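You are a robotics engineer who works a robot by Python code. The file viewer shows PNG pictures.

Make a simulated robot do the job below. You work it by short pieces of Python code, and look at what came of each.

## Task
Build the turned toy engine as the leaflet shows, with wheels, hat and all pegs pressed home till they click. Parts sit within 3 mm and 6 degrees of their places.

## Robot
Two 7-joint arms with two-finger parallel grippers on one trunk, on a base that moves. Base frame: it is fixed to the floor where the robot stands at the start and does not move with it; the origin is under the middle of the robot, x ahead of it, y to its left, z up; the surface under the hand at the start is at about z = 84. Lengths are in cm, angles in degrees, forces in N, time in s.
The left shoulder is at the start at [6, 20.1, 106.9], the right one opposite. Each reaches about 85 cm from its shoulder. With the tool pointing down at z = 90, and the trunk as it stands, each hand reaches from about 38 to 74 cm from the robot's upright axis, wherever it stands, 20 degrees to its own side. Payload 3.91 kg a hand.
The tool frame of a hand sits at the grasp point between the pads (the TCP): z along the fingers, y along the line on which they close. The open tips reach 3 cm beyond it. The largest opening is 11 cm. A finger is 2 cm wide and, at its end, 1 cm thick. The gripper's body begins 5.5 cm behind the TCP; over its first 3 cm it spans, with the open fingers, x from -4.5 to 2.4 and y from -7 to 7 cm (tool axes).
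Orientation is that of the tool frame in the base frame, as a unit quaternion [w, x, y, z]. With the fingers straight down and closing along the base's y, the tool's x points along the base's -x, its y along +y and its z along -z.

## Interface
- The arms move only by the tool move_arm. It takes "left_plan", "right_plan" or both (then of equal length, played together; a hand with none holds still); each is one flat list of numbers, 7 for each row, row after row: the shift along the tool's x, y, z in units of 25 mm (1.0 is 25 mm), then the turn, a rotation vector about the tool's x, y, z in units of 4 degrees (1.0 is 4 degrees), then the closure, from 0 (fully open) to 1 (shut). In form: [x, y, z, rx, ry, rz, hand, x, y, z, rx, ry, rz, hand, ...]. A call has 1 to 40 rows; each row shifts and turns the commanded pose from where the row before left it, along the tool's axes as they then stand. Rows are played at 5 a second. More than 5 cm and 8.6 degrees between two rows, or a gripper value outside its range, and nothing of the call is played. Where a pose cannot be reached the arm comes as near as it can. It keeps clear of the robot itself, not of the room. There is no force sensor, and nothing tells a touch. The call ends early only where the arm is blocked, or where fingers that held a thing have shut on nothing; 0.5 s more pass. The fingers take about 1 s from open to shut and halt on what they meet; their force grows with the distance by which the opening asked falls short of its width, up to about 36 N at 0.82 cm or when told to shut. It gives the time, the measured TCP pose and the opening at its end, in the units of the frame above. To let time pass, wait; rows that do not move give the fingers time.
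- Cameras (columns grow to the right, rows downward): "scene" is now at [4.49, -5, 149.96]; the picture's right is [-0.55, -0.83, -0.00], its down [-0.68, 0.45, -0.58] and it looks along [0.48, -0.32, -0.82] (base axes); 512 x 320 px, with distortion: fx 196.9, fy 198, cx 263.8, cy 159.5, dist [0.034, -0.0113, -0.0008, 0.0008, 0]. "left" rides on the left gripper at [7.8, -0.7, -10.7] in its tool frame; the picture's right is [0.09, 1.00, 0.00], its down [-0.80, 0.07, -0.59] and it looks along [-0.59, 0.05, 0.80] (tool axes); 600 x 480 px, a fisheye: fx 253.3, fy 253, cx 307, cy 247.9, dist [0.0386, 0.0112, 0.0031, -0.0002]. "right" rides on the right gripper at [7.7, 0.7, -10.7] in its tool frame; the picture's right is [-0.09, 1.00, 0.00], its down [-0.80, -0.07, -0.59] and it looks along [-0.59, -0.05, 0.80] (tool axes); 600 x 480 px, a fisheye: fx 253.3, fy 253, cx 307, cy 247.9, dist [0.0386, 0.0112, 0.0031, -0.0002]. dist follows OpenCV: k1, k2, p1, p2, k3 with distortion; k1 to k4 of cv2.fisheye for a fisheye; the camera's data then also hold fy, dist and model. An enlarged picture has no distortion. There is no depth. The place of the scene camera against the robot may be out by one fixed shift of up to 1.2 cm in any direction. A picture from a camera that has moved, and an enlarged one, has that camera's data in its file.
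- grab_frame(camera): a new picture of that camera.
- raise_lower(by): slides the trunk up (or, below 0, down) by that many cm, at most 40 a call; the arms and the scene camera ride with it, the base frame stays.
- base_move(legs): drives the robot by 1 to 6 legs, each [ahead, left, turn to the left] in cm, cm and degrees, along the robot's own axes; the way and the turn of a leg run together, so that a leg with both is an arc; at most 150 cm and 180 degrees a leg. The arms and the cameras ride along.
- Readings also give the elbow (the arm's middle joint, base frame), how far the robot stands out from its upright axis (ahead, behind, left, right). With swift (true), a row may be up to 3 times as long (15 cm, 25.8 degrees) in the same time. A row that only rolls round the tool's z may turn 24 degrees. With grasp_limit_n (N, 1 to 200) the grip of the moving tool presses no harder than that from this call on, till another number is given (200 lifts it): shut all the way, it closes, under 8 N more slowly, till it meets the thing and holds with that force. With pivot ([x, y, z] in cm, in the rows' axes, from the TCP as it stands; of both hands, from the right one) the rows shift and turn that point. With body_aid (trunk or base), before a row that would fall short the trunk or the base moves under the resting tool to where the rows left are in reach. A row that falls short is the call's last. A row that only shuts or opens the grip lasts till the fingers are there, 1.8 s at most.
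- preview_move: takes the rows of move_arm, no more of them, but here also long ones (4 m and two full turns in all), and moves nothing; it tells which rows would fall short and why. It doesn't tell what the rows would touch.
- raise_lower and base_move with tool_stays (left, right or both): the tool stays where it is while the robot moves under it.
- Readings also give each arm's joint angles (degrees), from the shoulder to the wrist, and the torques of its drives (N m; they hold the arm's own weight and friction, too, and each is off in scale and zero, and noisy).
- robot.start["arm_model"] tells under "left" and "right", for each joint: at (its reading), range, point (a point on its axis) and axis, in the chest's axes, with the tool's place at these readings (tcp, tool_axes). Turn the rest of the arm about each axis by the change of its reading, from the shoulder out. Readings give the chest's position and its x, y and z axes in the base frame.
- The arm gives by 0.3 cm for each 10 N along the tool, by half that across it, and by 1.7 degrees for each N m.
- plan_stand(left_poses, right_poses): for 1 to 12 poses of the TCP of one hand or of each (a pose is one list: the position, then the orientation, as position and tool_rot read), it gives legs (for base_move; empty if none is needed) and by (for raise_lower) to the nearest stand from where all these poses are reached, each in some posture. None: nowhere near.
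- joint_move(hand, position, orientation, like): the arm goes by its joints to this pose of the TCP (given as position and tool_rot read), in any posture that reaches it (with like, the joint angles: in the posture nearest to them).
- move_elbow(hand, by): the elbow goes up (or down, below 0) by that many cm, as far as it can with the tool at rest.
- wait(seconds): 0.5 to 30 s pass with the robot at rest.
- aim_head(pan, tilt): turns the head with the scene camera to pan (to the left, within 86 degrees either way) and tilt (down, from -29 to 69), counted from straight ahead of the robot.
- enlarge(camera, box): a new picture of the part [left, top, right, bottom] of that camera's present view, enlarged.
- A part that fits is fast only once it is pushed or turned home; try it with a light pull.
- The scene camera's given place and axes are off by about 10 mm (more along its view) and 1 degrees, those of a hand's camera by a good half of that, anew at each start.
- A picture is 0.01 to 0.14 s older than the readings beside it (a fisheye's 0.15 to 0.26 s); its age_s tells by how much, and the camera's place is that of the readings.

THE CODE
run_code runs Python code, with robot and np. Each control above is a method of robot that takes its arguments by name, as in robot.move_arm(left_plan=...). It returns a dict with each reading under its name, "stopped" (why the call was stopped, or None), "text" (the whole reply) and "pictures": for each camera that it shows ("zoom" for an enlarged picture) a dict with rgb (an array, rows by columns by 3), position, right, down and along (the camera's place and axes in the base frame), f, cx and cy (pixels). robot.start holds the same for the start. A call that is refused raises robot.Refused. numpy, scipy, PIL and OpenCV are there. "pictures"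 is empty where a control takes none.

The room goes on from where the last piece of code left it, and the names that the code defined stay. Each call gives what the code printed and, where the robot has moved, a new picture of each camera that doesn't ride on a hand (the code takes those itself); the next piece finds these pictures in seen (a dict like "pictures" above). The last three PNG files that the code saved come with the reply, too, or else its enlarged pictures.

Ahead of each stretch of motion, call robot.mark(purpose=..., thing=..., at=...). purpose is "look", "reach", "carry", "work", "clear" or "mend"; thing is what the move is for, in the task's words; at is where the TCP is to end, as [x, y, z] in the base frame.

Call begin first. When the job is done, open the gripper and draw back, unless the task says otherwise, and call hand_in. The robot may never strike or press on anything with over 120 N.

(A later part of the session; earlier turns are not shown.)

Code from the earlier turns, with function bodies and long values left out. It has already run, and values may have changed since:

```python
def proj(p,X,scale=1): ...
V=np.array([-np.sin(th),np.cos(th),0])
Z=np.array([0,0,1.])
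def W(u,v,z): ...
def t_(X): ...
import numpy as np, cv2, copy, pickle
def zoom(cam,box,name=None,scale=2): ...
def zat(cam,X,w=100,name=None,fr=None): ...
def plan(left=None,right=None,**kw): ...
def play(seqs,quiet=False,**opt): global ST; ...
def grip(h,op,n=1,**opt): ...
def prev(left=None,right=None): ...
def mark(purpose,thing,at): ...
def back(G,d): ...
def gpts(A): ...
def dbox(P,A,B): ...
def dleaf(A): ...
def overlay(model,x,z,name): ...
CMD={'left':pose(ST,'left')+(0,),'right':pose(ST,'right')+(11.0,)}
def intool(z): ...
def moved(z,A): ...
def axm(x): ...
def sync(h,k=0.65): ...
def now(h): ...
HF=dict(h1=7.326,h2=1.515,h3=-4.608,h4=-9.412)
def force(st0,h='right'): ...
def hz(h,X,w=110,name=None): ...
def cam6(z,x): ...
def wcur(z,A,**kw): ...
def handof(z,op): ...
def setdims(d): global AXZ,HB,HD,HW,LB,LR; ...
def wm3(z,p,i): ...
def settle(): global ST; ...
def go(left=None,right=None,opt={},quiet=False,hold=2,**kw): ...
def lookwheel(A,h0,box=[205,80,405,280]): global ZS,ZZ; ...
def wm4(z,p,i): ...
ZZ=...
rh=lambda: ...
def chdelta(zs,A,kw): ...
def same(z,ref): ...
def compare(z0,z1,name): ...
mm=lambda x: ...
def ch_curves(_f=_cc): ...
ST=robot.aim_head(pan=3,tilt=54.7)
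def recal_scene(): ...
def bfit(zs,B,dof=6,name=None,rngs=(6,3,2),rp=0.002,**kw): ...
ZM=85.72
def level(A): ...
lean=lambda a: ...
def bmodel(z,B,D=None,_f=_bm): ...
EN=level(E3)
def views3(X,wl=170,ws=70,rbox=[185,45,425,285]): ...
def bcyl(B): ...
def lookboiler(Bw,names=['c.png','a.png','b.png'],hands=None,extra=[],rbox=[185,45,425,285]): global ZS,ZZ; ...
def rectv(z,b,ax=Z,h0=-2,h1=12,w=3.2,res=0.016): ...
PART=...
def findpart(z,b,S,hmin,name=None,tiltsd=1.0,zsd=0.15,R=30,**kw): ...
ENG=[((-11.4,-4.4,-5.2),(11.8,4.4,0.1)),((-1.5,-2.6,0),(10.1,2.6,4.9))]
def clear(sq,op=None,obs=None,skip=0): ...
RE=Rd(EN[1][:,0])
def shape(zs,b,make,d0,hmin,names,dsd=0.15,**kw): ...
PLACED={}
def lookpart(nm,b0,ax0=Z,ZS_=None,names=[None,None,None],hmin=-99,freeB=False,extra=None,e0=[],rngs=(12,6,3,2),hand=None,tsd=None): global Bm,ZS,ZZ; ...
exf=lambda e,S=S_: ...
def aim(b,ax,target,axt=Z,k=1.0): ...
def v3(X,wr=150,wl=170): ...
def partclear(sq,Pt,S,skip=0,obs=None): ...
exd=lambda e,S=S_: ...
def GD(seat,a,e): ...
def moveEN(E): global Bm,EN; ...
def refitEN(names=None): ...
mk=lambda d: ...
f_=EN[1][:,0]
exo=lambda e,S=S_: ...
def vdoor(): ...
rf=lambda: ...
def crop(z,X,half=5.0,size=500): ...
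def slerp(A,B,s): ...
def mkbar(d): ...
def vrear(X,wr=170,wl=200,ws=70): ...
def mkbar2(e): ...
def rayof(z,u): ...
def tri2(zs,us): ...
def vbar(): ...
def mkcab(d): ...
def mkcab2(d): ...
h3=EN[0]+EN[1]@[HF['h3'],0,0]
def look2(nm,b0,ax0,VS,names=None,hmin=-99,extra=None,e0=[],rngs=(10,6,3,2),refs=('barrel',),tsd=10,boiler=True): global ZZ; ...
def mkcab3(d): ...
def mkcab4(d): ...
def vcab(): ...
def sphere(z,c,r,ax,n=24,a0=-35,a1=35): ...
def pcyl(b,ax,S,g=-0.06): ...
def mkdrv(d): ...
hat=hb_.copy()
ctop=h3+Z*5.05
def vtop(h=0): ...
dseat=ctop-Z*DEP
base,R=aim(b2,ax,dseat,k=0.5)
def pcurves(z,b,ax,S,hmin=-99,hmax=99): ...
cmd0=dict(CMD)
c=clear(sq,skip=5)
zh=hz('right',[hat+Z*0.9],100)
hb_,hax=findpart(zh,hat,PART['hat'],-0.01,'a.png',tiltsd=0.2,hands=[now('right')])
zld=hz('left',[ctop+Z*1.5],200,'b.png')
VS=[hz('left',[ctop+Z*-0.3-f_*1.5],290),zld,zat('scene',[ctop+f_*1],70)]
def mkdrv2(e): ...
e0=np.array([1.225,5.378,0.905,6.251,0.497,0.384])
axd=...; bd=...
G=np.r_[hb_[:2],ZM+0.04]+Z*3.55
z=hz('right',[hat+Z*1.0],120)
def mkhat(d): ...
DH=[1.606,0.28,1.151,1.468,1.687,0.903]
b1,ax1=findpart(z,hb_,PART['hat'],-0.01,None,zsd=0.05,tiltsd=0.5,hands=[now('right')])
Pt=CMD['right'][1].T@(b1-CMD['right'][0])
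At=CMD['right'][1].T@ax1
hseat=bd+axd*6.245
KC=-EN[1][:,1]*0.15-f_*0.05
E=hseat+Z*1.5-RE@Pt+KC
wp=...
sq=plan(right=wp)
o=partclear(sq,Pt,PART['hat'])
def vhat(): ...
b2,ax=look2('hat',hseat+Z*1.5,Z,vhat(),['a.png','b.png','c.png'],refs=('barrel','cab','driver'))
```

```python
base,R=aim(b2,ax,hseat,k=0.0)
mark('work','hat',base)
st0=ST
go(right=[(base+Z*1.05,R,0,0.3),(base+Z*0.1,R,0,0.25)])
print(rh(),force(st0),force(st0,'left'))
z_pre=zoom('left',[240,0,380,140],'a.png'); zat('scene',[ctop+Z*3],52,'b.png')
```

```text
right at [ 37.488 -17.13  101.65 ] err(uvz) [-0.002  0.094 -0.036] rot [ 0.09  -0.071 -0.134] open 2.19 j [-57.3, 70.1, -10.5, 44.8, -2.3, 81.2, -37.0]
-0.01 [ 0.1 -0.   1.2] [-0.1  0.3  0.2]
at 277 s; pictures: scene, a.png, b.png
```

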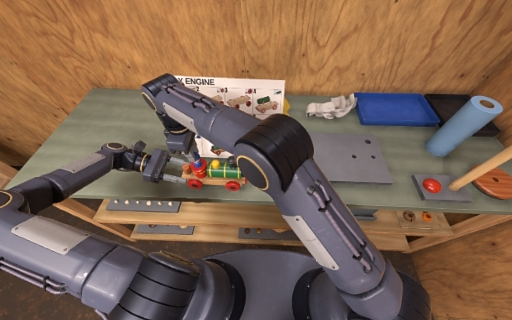

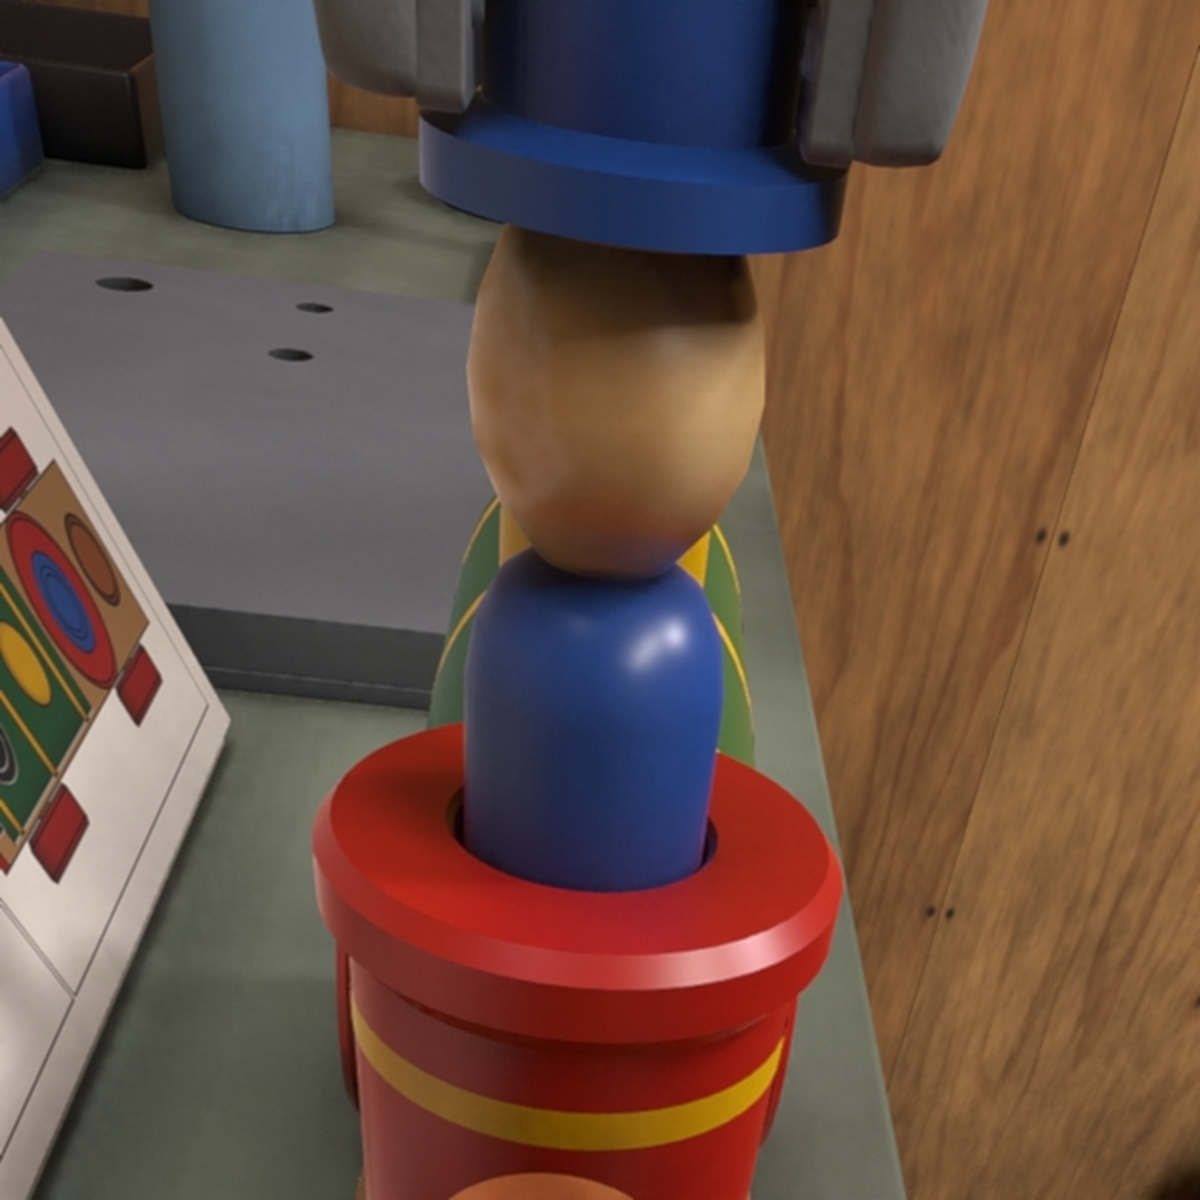

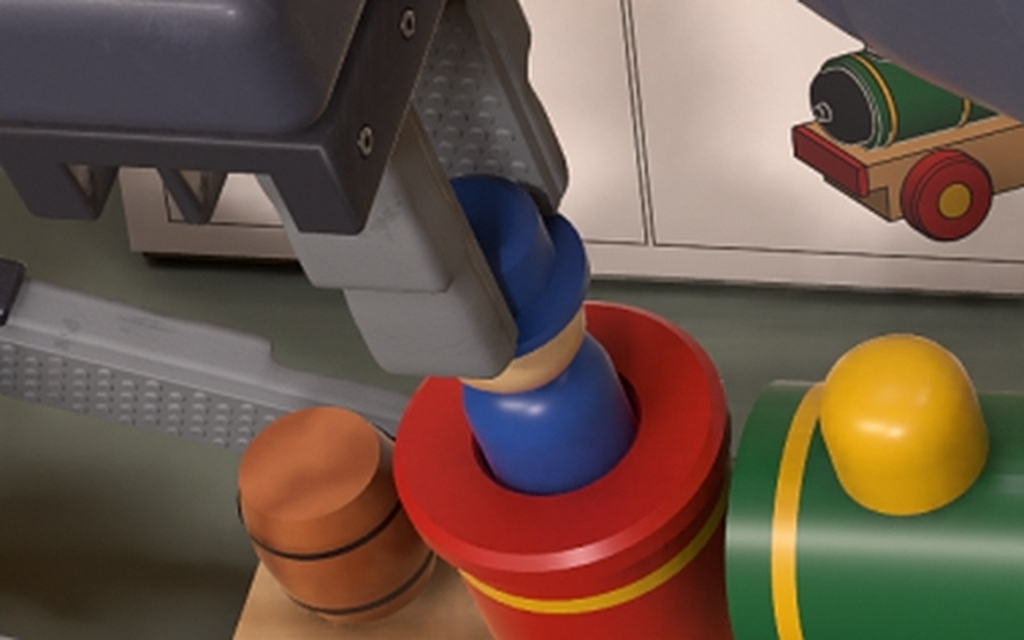

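```python
LB5=[240,0,380,140]
go(right=[(base-Z*1.1,R,0,0.28)])
print('press',rh(),force(st0),force(st0,'left'))
z_press=zoom('left',LB5); compare(z_pre,z_press,'a.png')
b3,ax3=look2('hat',hseat,Z,vhat(),None,refs=('barrel','cab','driver')); print('seat-peg',EN[1].T@(b3-hseat))
go(right=[(base+Z*0.35,R,0,0.35)])
print('pull',rh(),force(st0),force(st0,'left'))
z_pull=zoom('left',LB5); compare(z_press,z_pull,'b.png')
```

```text
right at [ 37.633 -17.011 101.47 ] err(uvz) [0.144 0.213 0.984] rot [ 0.431 -0.192 -0.204] open 2.19 j [-57.2, 70.3, -10.4, 44.9, -2.3, 80.6, -37.0]
press -0.1 [-1.4 -1.4 21.8] [ 0.9  1.1 -1.3]
fit n 1681 / 1901 median px 0.35
  right [ 0.143 -0.932  0.645] [-33.7   3.3  -4. ]
  left [ 0.079  0.132 -0.03 ] [ 5.8  6.7 -0.5]
  scene [-0.045  0.002  0.149] [0.2 1.6 0.4]
hat seat in engine frame [-4.604 -0.131  9.056] axis [-0.19  1.13 -0.01] moved [-0.105  0.045  0.01 ] extra []
seat-peg [-0.045 -0.105  0.01 ]
right at [ 37.509 -17.093 101.99 ] err(uvz) [0.02  0.13  0.054] rot [-0.071 -0.09  -0.134] open 2.19 j [-57.2, 70.0, -10.4, 44.4, -2.5, 81.7, -37.0]
pull 0.35 [-0.1 -0.2 -0.1] [-0.1  0.2 -0.5]
at 281 s; pictures: scene, a.png, b.png
```

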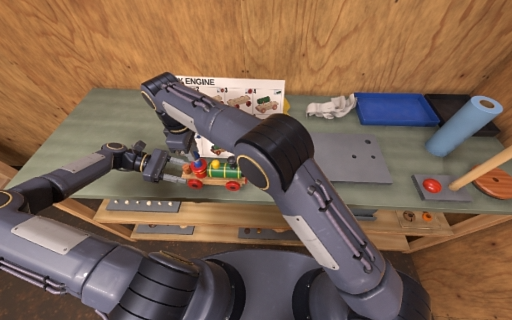

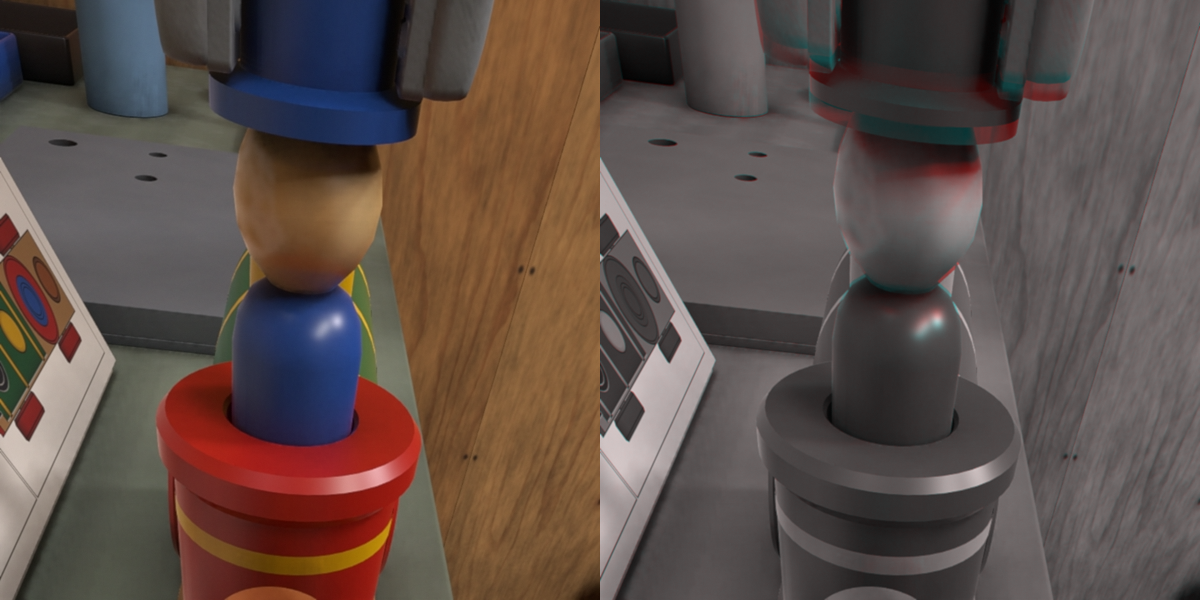

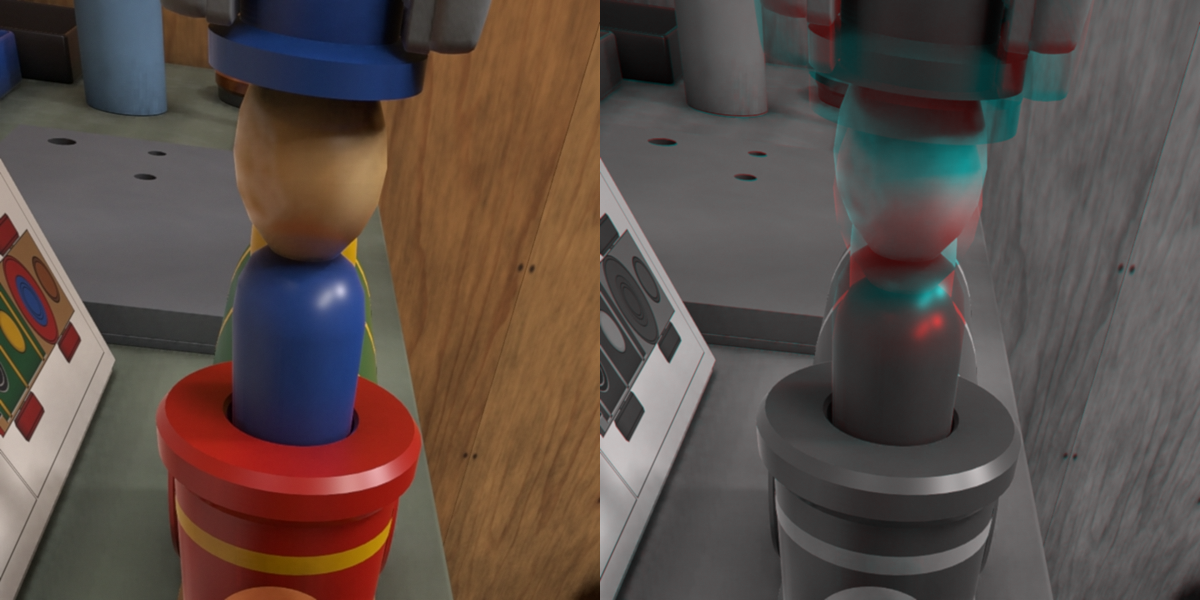

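```python
zq=moved(intool(z_pull),CMD['left'])
def edge_y(img,x,y0,y1):
    g=img[y0:y1,x-3:x+4].astype(float).mean(1); s=(g[:,0]-g[:,2])/(g.sum(1)+20); d=np.abs(np.diff(s)); i=d.argmax(); w=d[max(i-2,0):i+3]; return y0+0.5+(np.arange(max(i-2,0),max(i-2,0)+len(w))*w).sum()/w.sum()
a=z_press['rgb']; b=same(z_pull,z_press)
for nm,X,x,ra,rb_ in [('brim',hseat-f_*1.6,312,(125,160),(80,115)),('neck',bd+Z*4.45-f_*0.8,302,(282,310),(250,278))]:
    ya,yb=edge_y(a,x,*ra),edge_y(b,x+2,*rb_); sc=(proj(zq,X)[0]-proj(zq,X+Z*0.35)[0])[1]/0.35
    print(nm,round(ya,1),round(yb,1),'rise cm',round((ya-yb)/sc,3))
# plan the release of both hands
print(t_(CMD['left'][0]),t_(CMD['left'][1][:,2]),ST['left_joint angles'],ST['left_elbow'])
```

```text
brim 141.5 96.6 rise cm 0.395
neck 294.4 261.7 rise cm 0.408
[37.723 -9.382 89.214] [ 0.003 -0.927 -0.376] [72.4, 60.5, 50.5, 81.6, -2.1, 79.2, 60.9] [12.65, 6.46, 113.12]
at 281 s; pictures: none, as the robot has not moved
```

```python
cmd0=dict(CMD); L0=CMD['left']
CMD['right']=(base-Z*0.12,R,4.6); CMD['left']=(L0[0],L0[1],7.4)
wr=[(base+Z*3.0,R,5.0,1.2),(base+Z*5.5+f_*6,R,6.0),(W(35,-40,108),R,7.0)]
wl=[(back(L0,3.5)[0],L0[1],7.4,1.2),(back(L0,11)[0]+Z*3.0,L0[1],7.4,2.0)]
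sq=plan(left=wl,right=wr); prev(left=sq['left'],right=sq['right'])
print('left leaf',min(dleaf(a) for a in sq['left']),'right leaf',min(dleaf(a) for a in sq['right']),'low',min(gpts(a)[:,2].min() for a in sq['left']))
CMD.update(cmd0)
mark('work','driver',base)
go(right=[(base-Z*0.12,R,0,0.25)],hold=1)
print(rh(),force(st0))
mark('clear','toy engine',wr[-1][0])
play({'left':[(L0[0],L0[1],7.4)],'right':[(base-Z*0.12,R,4.6)]})
assert ST['left_opening']>6.9 and ST['right_opening']>4.0
go(left=wl,right=wr)
zf=zat('scene',[EN[0]+EN[1]@[0,0,2.5]],92,'a.png'); zfl=zat('left',[EN[0]+Z*2],170,'b.png'); zfr=zat('right',[EN[0]+Z*2],260,'c.png')
```

```text
every row is in reach
left leaf 5.35 right leaf 13.11 low 87.2065904304043
right at [ 37.539 -17.127 101.5  ] err(uvz) [0.049 0.096 0.034] rot [ 0.02  -0.161 -0.134] open 2.19 j [-57.2, 70.2, -10.3, 44.8, -2.5, 81.0, -36.9]
-0.1 [ 0.3 -0.   2.6]
left at [37.691 -9.391 89.23 ] err(uvz) [-0.031 -0.009  0.016] rot [-0.277  0.091  0.222] open 7.37 j [72.4, 60.6, 50.5, 81.6, -2.0, 79.3, 61.0]
right at [ 37.558 -17.123 101.45 ] err(uvz) [ 0.068  0.101 -0.016] rot [-0.071 -0.09  -0.134] open 4.58 j [-57.1, 70.2, -10.3, 44.9, -2.5, 81.0, -37.0]
left at [37.484  0.864 96.26 ] err(uvz) [-0.202  0.052 -0.087] rot [-0.242  0.185  0.073] open 7.37 j [72.6, 57.1, 51.8, 62.3, 0.2, 100.9, 62.6]
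right at [ 35.058 -39.956 107.84 ] err(uvz) [ 0.058  0.044 -0.16 ] rot [0.141 0.181 0.027] open 7.09 j [-51.3, 32.3, -14.8, 90.2, -8.1, 70.9, -48.6]
at 286 s; pictures: scene, a.png, b.png, c.png
```

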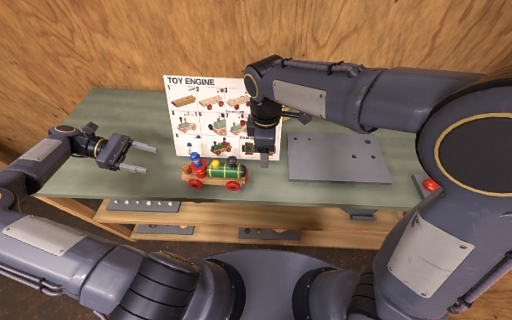

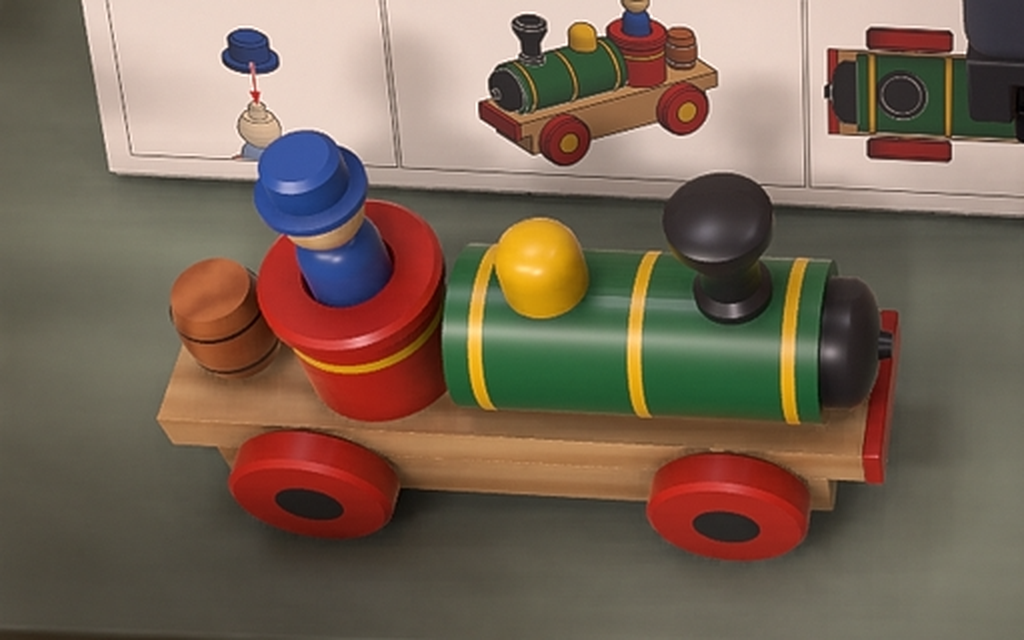

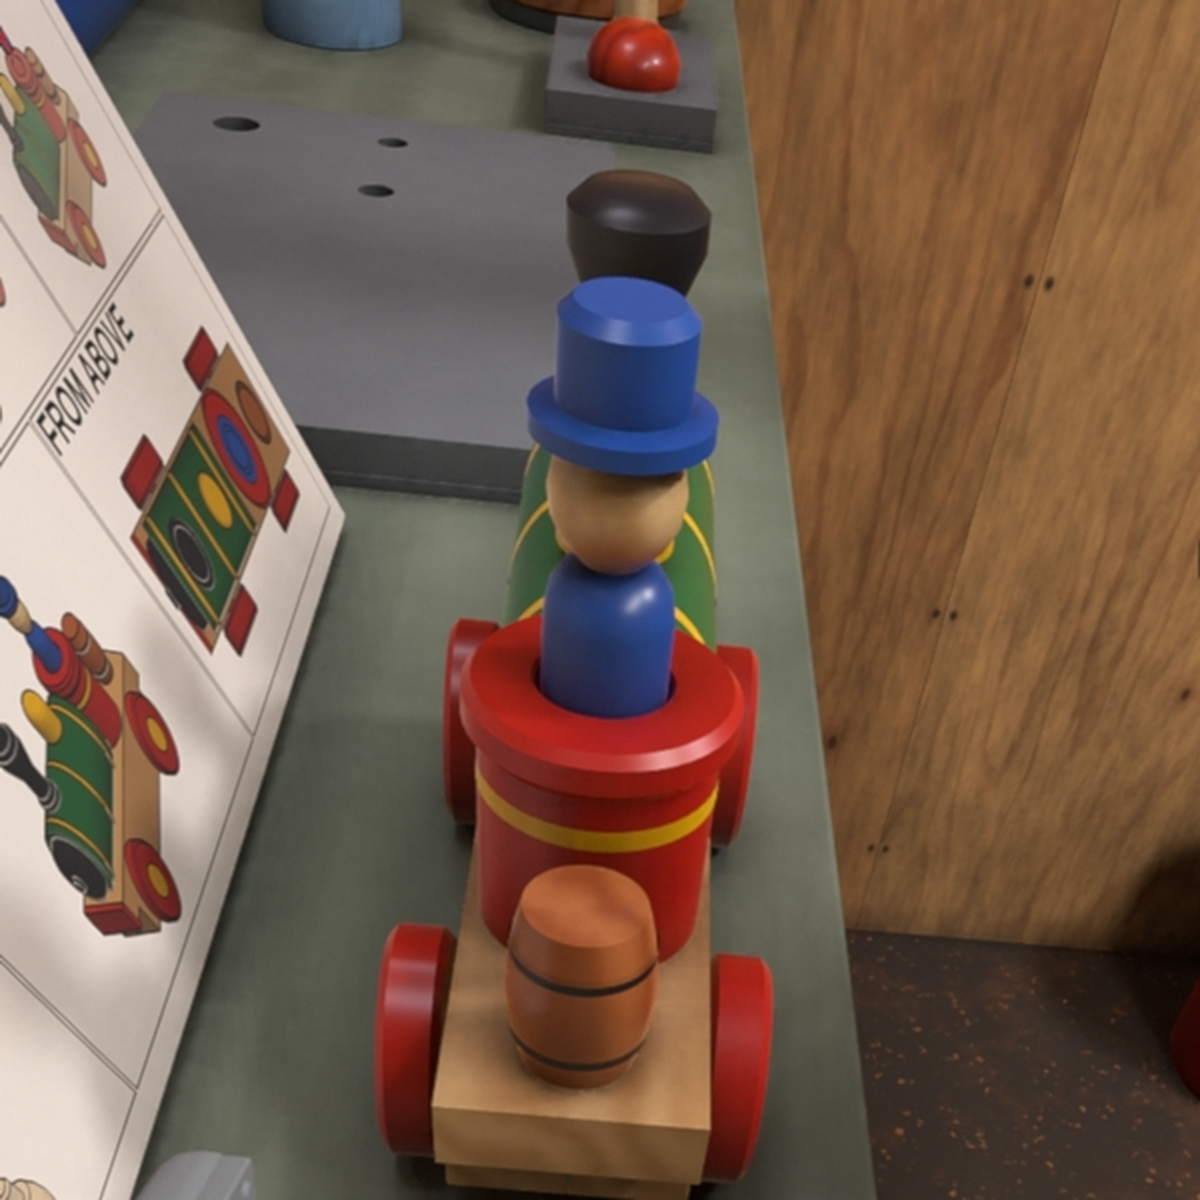

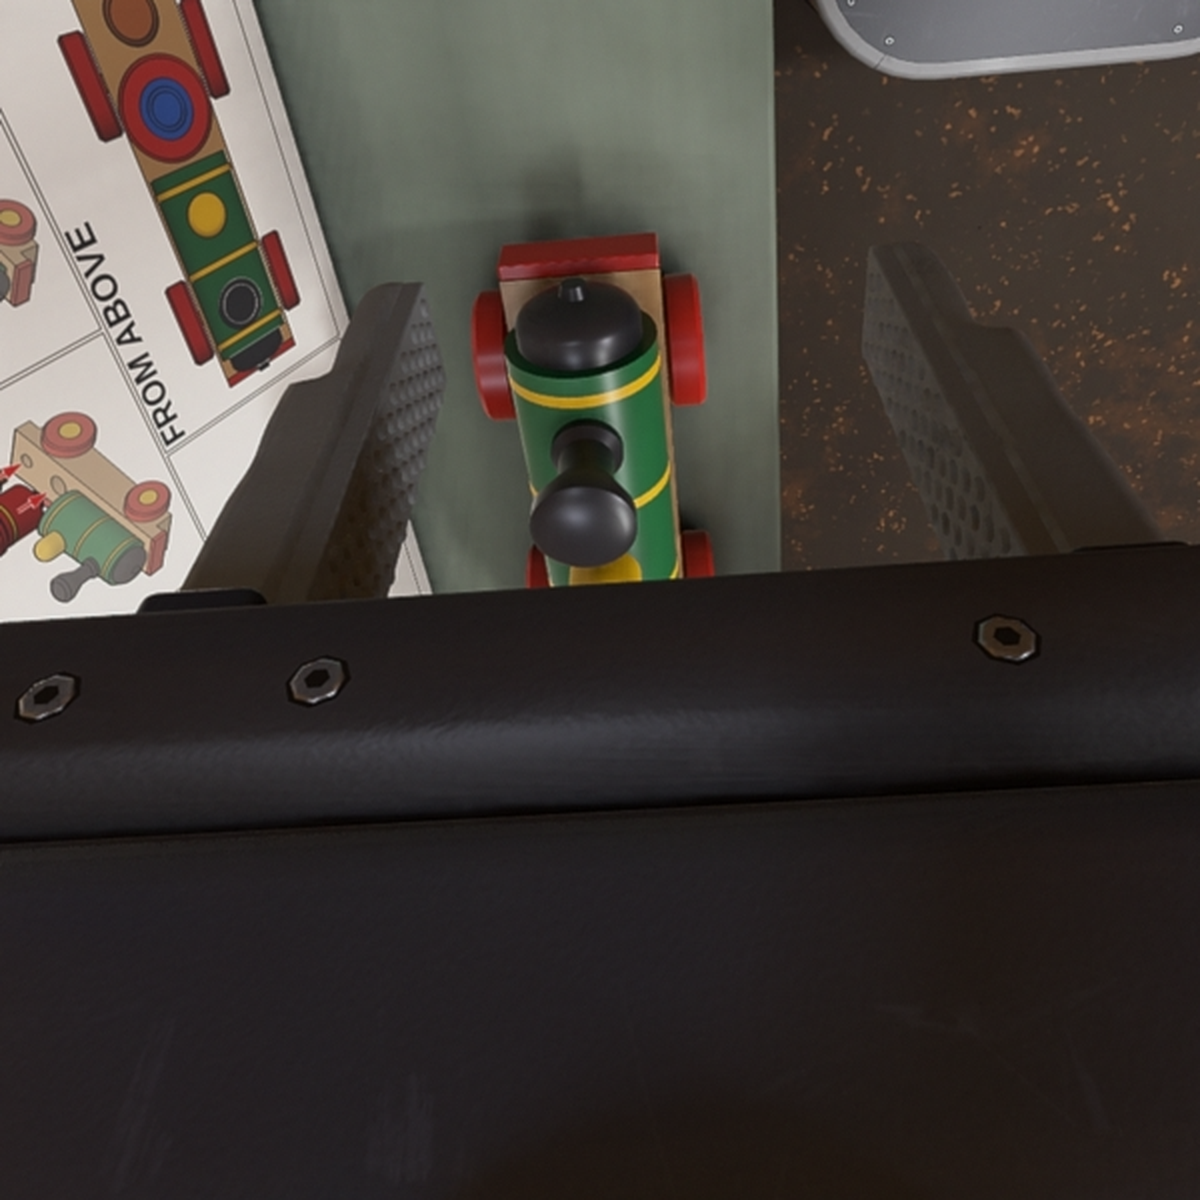

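```python
PLACED['hat']=(h3+Z*9.04,Z.copy()); PLACED['driver']=(h3+Z*2.8,Z.copy())
VS=[hz('left',[EN[0]+Z*1.0-f_*2],180),zat('scene',[EN[0]+EN[1]@[0,0,2.5]],92),hz('right',[EN[0]+EN[1]@[9,0,3]],130)]
import io,contextlib
for nm,hm in [('hat',-0.01),('driver',2.4),('cab',-0.01),('barrel',-0.01),('funnel',-0.01),('dome',-0.01),('door',-0.01)]:
    b0,a0=PLACED[nm]
    try:
        with contextlib.redirect_stdout(io.StringIO()):
            b,a=look2(nm,b0,a0,VS,['a.png','b.png',None] if nm=='hat' else None,hmin=hm,refs=tuple(k for k in ('barrel','cab') if k!=nm),rngs=(8,5,3,2))
        print(nm,'off mm',(EN[1].T@(b-b0)*10).round(1),'tilt deg',np.degrees(np.arccos(min(1,a@a0))).round(1))
    except Exception as e: print(nm,'fit failed',e)
print('hands to engine',[round(float(dbox(gpts(now(h)),EN,np.array(ENG))),1) for h in ('left','right')])
```

```text
hat off mm [ 0.3 -0.2  0.2] tilt deg 0.1
driver off mm [0.6 0.3 0.1] tilt deg 1.3
cab off mm [ 0.4  0.2 -0.1] tilt deg 0.5
barrel off mm [-0.   0.1  0.3] tilt deg 0.2
funnel off mm [-0.1 -0.1 -0. ] tilt deg 0.3
dome off mm [ 2.9 -6.   9.5] tilt deg 2.2
door off mm [ 0.7  0.3 -0. ] tilt deg 1.8
hands to engine [9.6, 10.6]
at 286 s; pictures: a.png, b.png
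```

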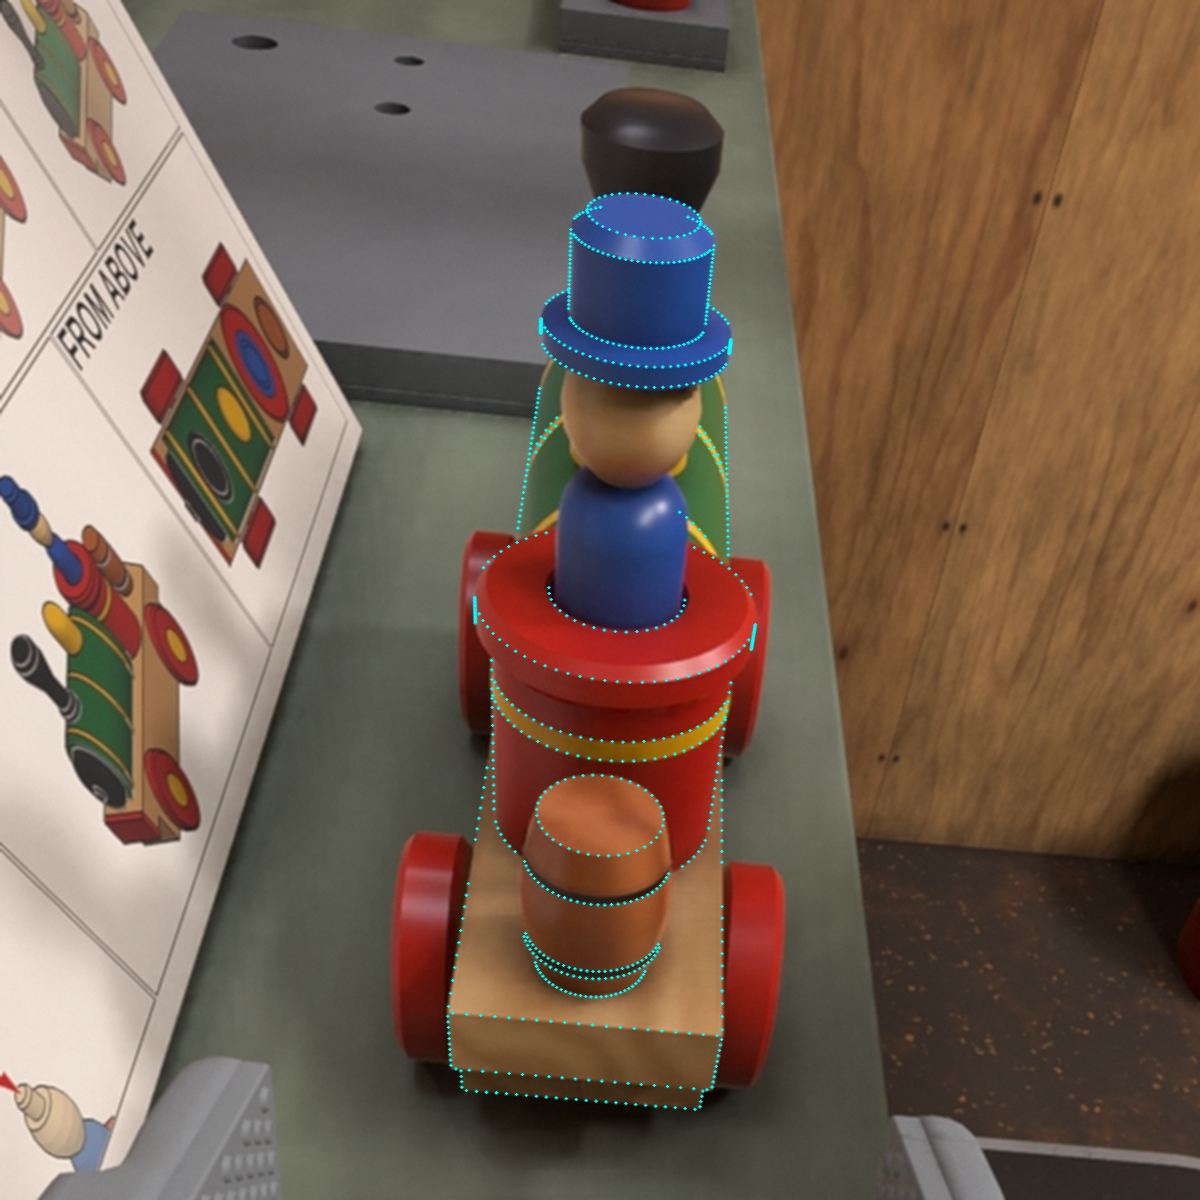

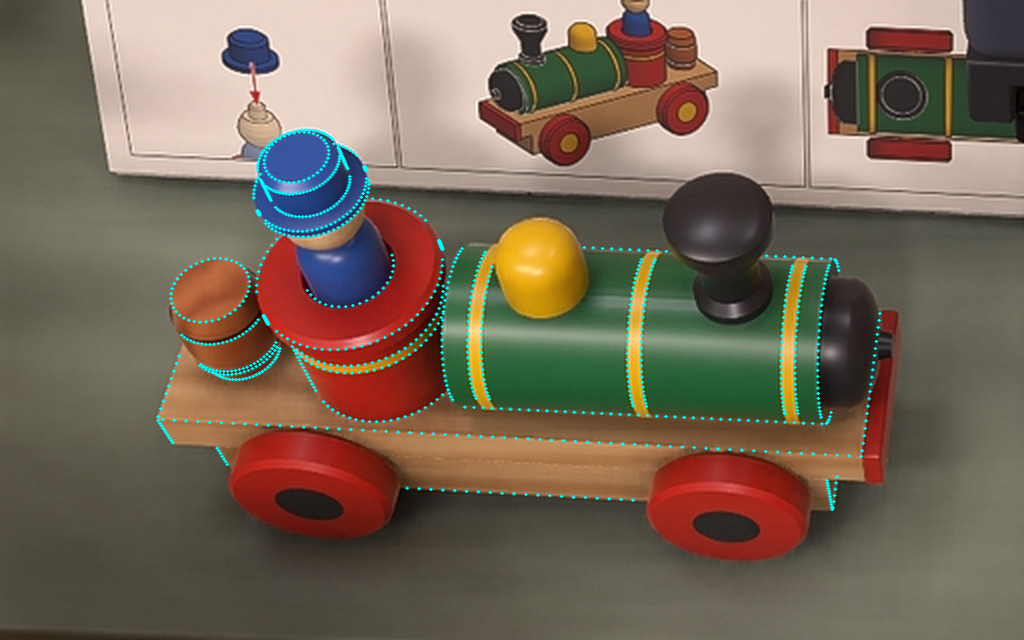

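```python
b0,a0=PLACED['dome']
d=ZZ[1]['position']-b0; d/=np.linalg.norm(d); off=EN[1]@np.array([0.29,-0.6,0.95])
print('along the line of sight mm',round(off@d*10,1),'across mm',round(np.linalg.norm(off-d*(off@d))*10,2))
overlay(lambda x:pcurves(ZZ[1],b0,a0,PART['dome'],-0.01),None,ZZ[1],'a.png')
```

```text
along the line of sight mm 11.6 across mm 0.2
at 286 s; pictures: a.png
```

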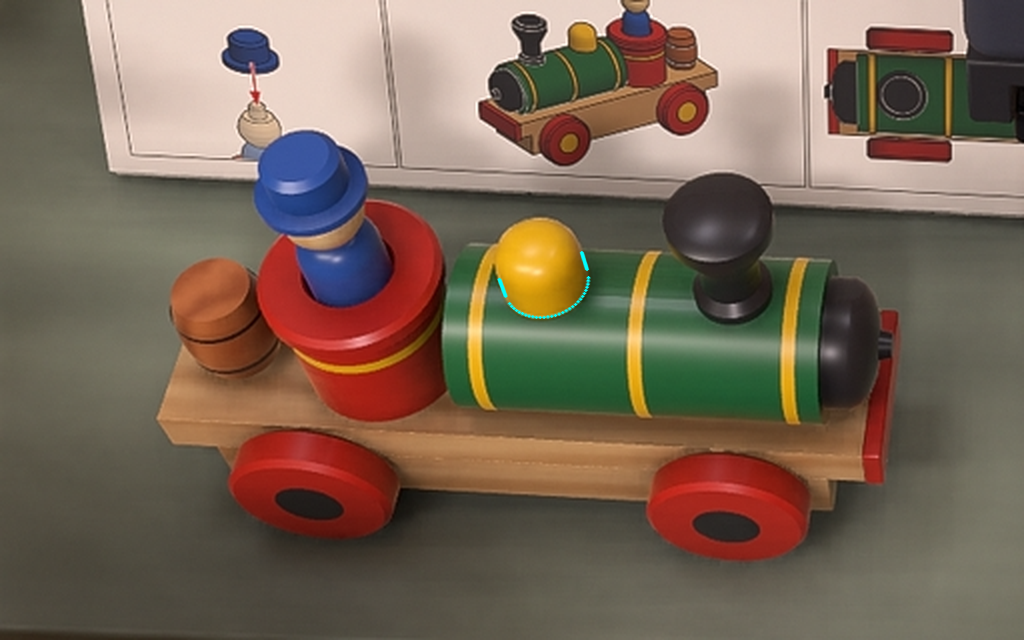

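Request:
hand_in()

```text
Handed in.
```

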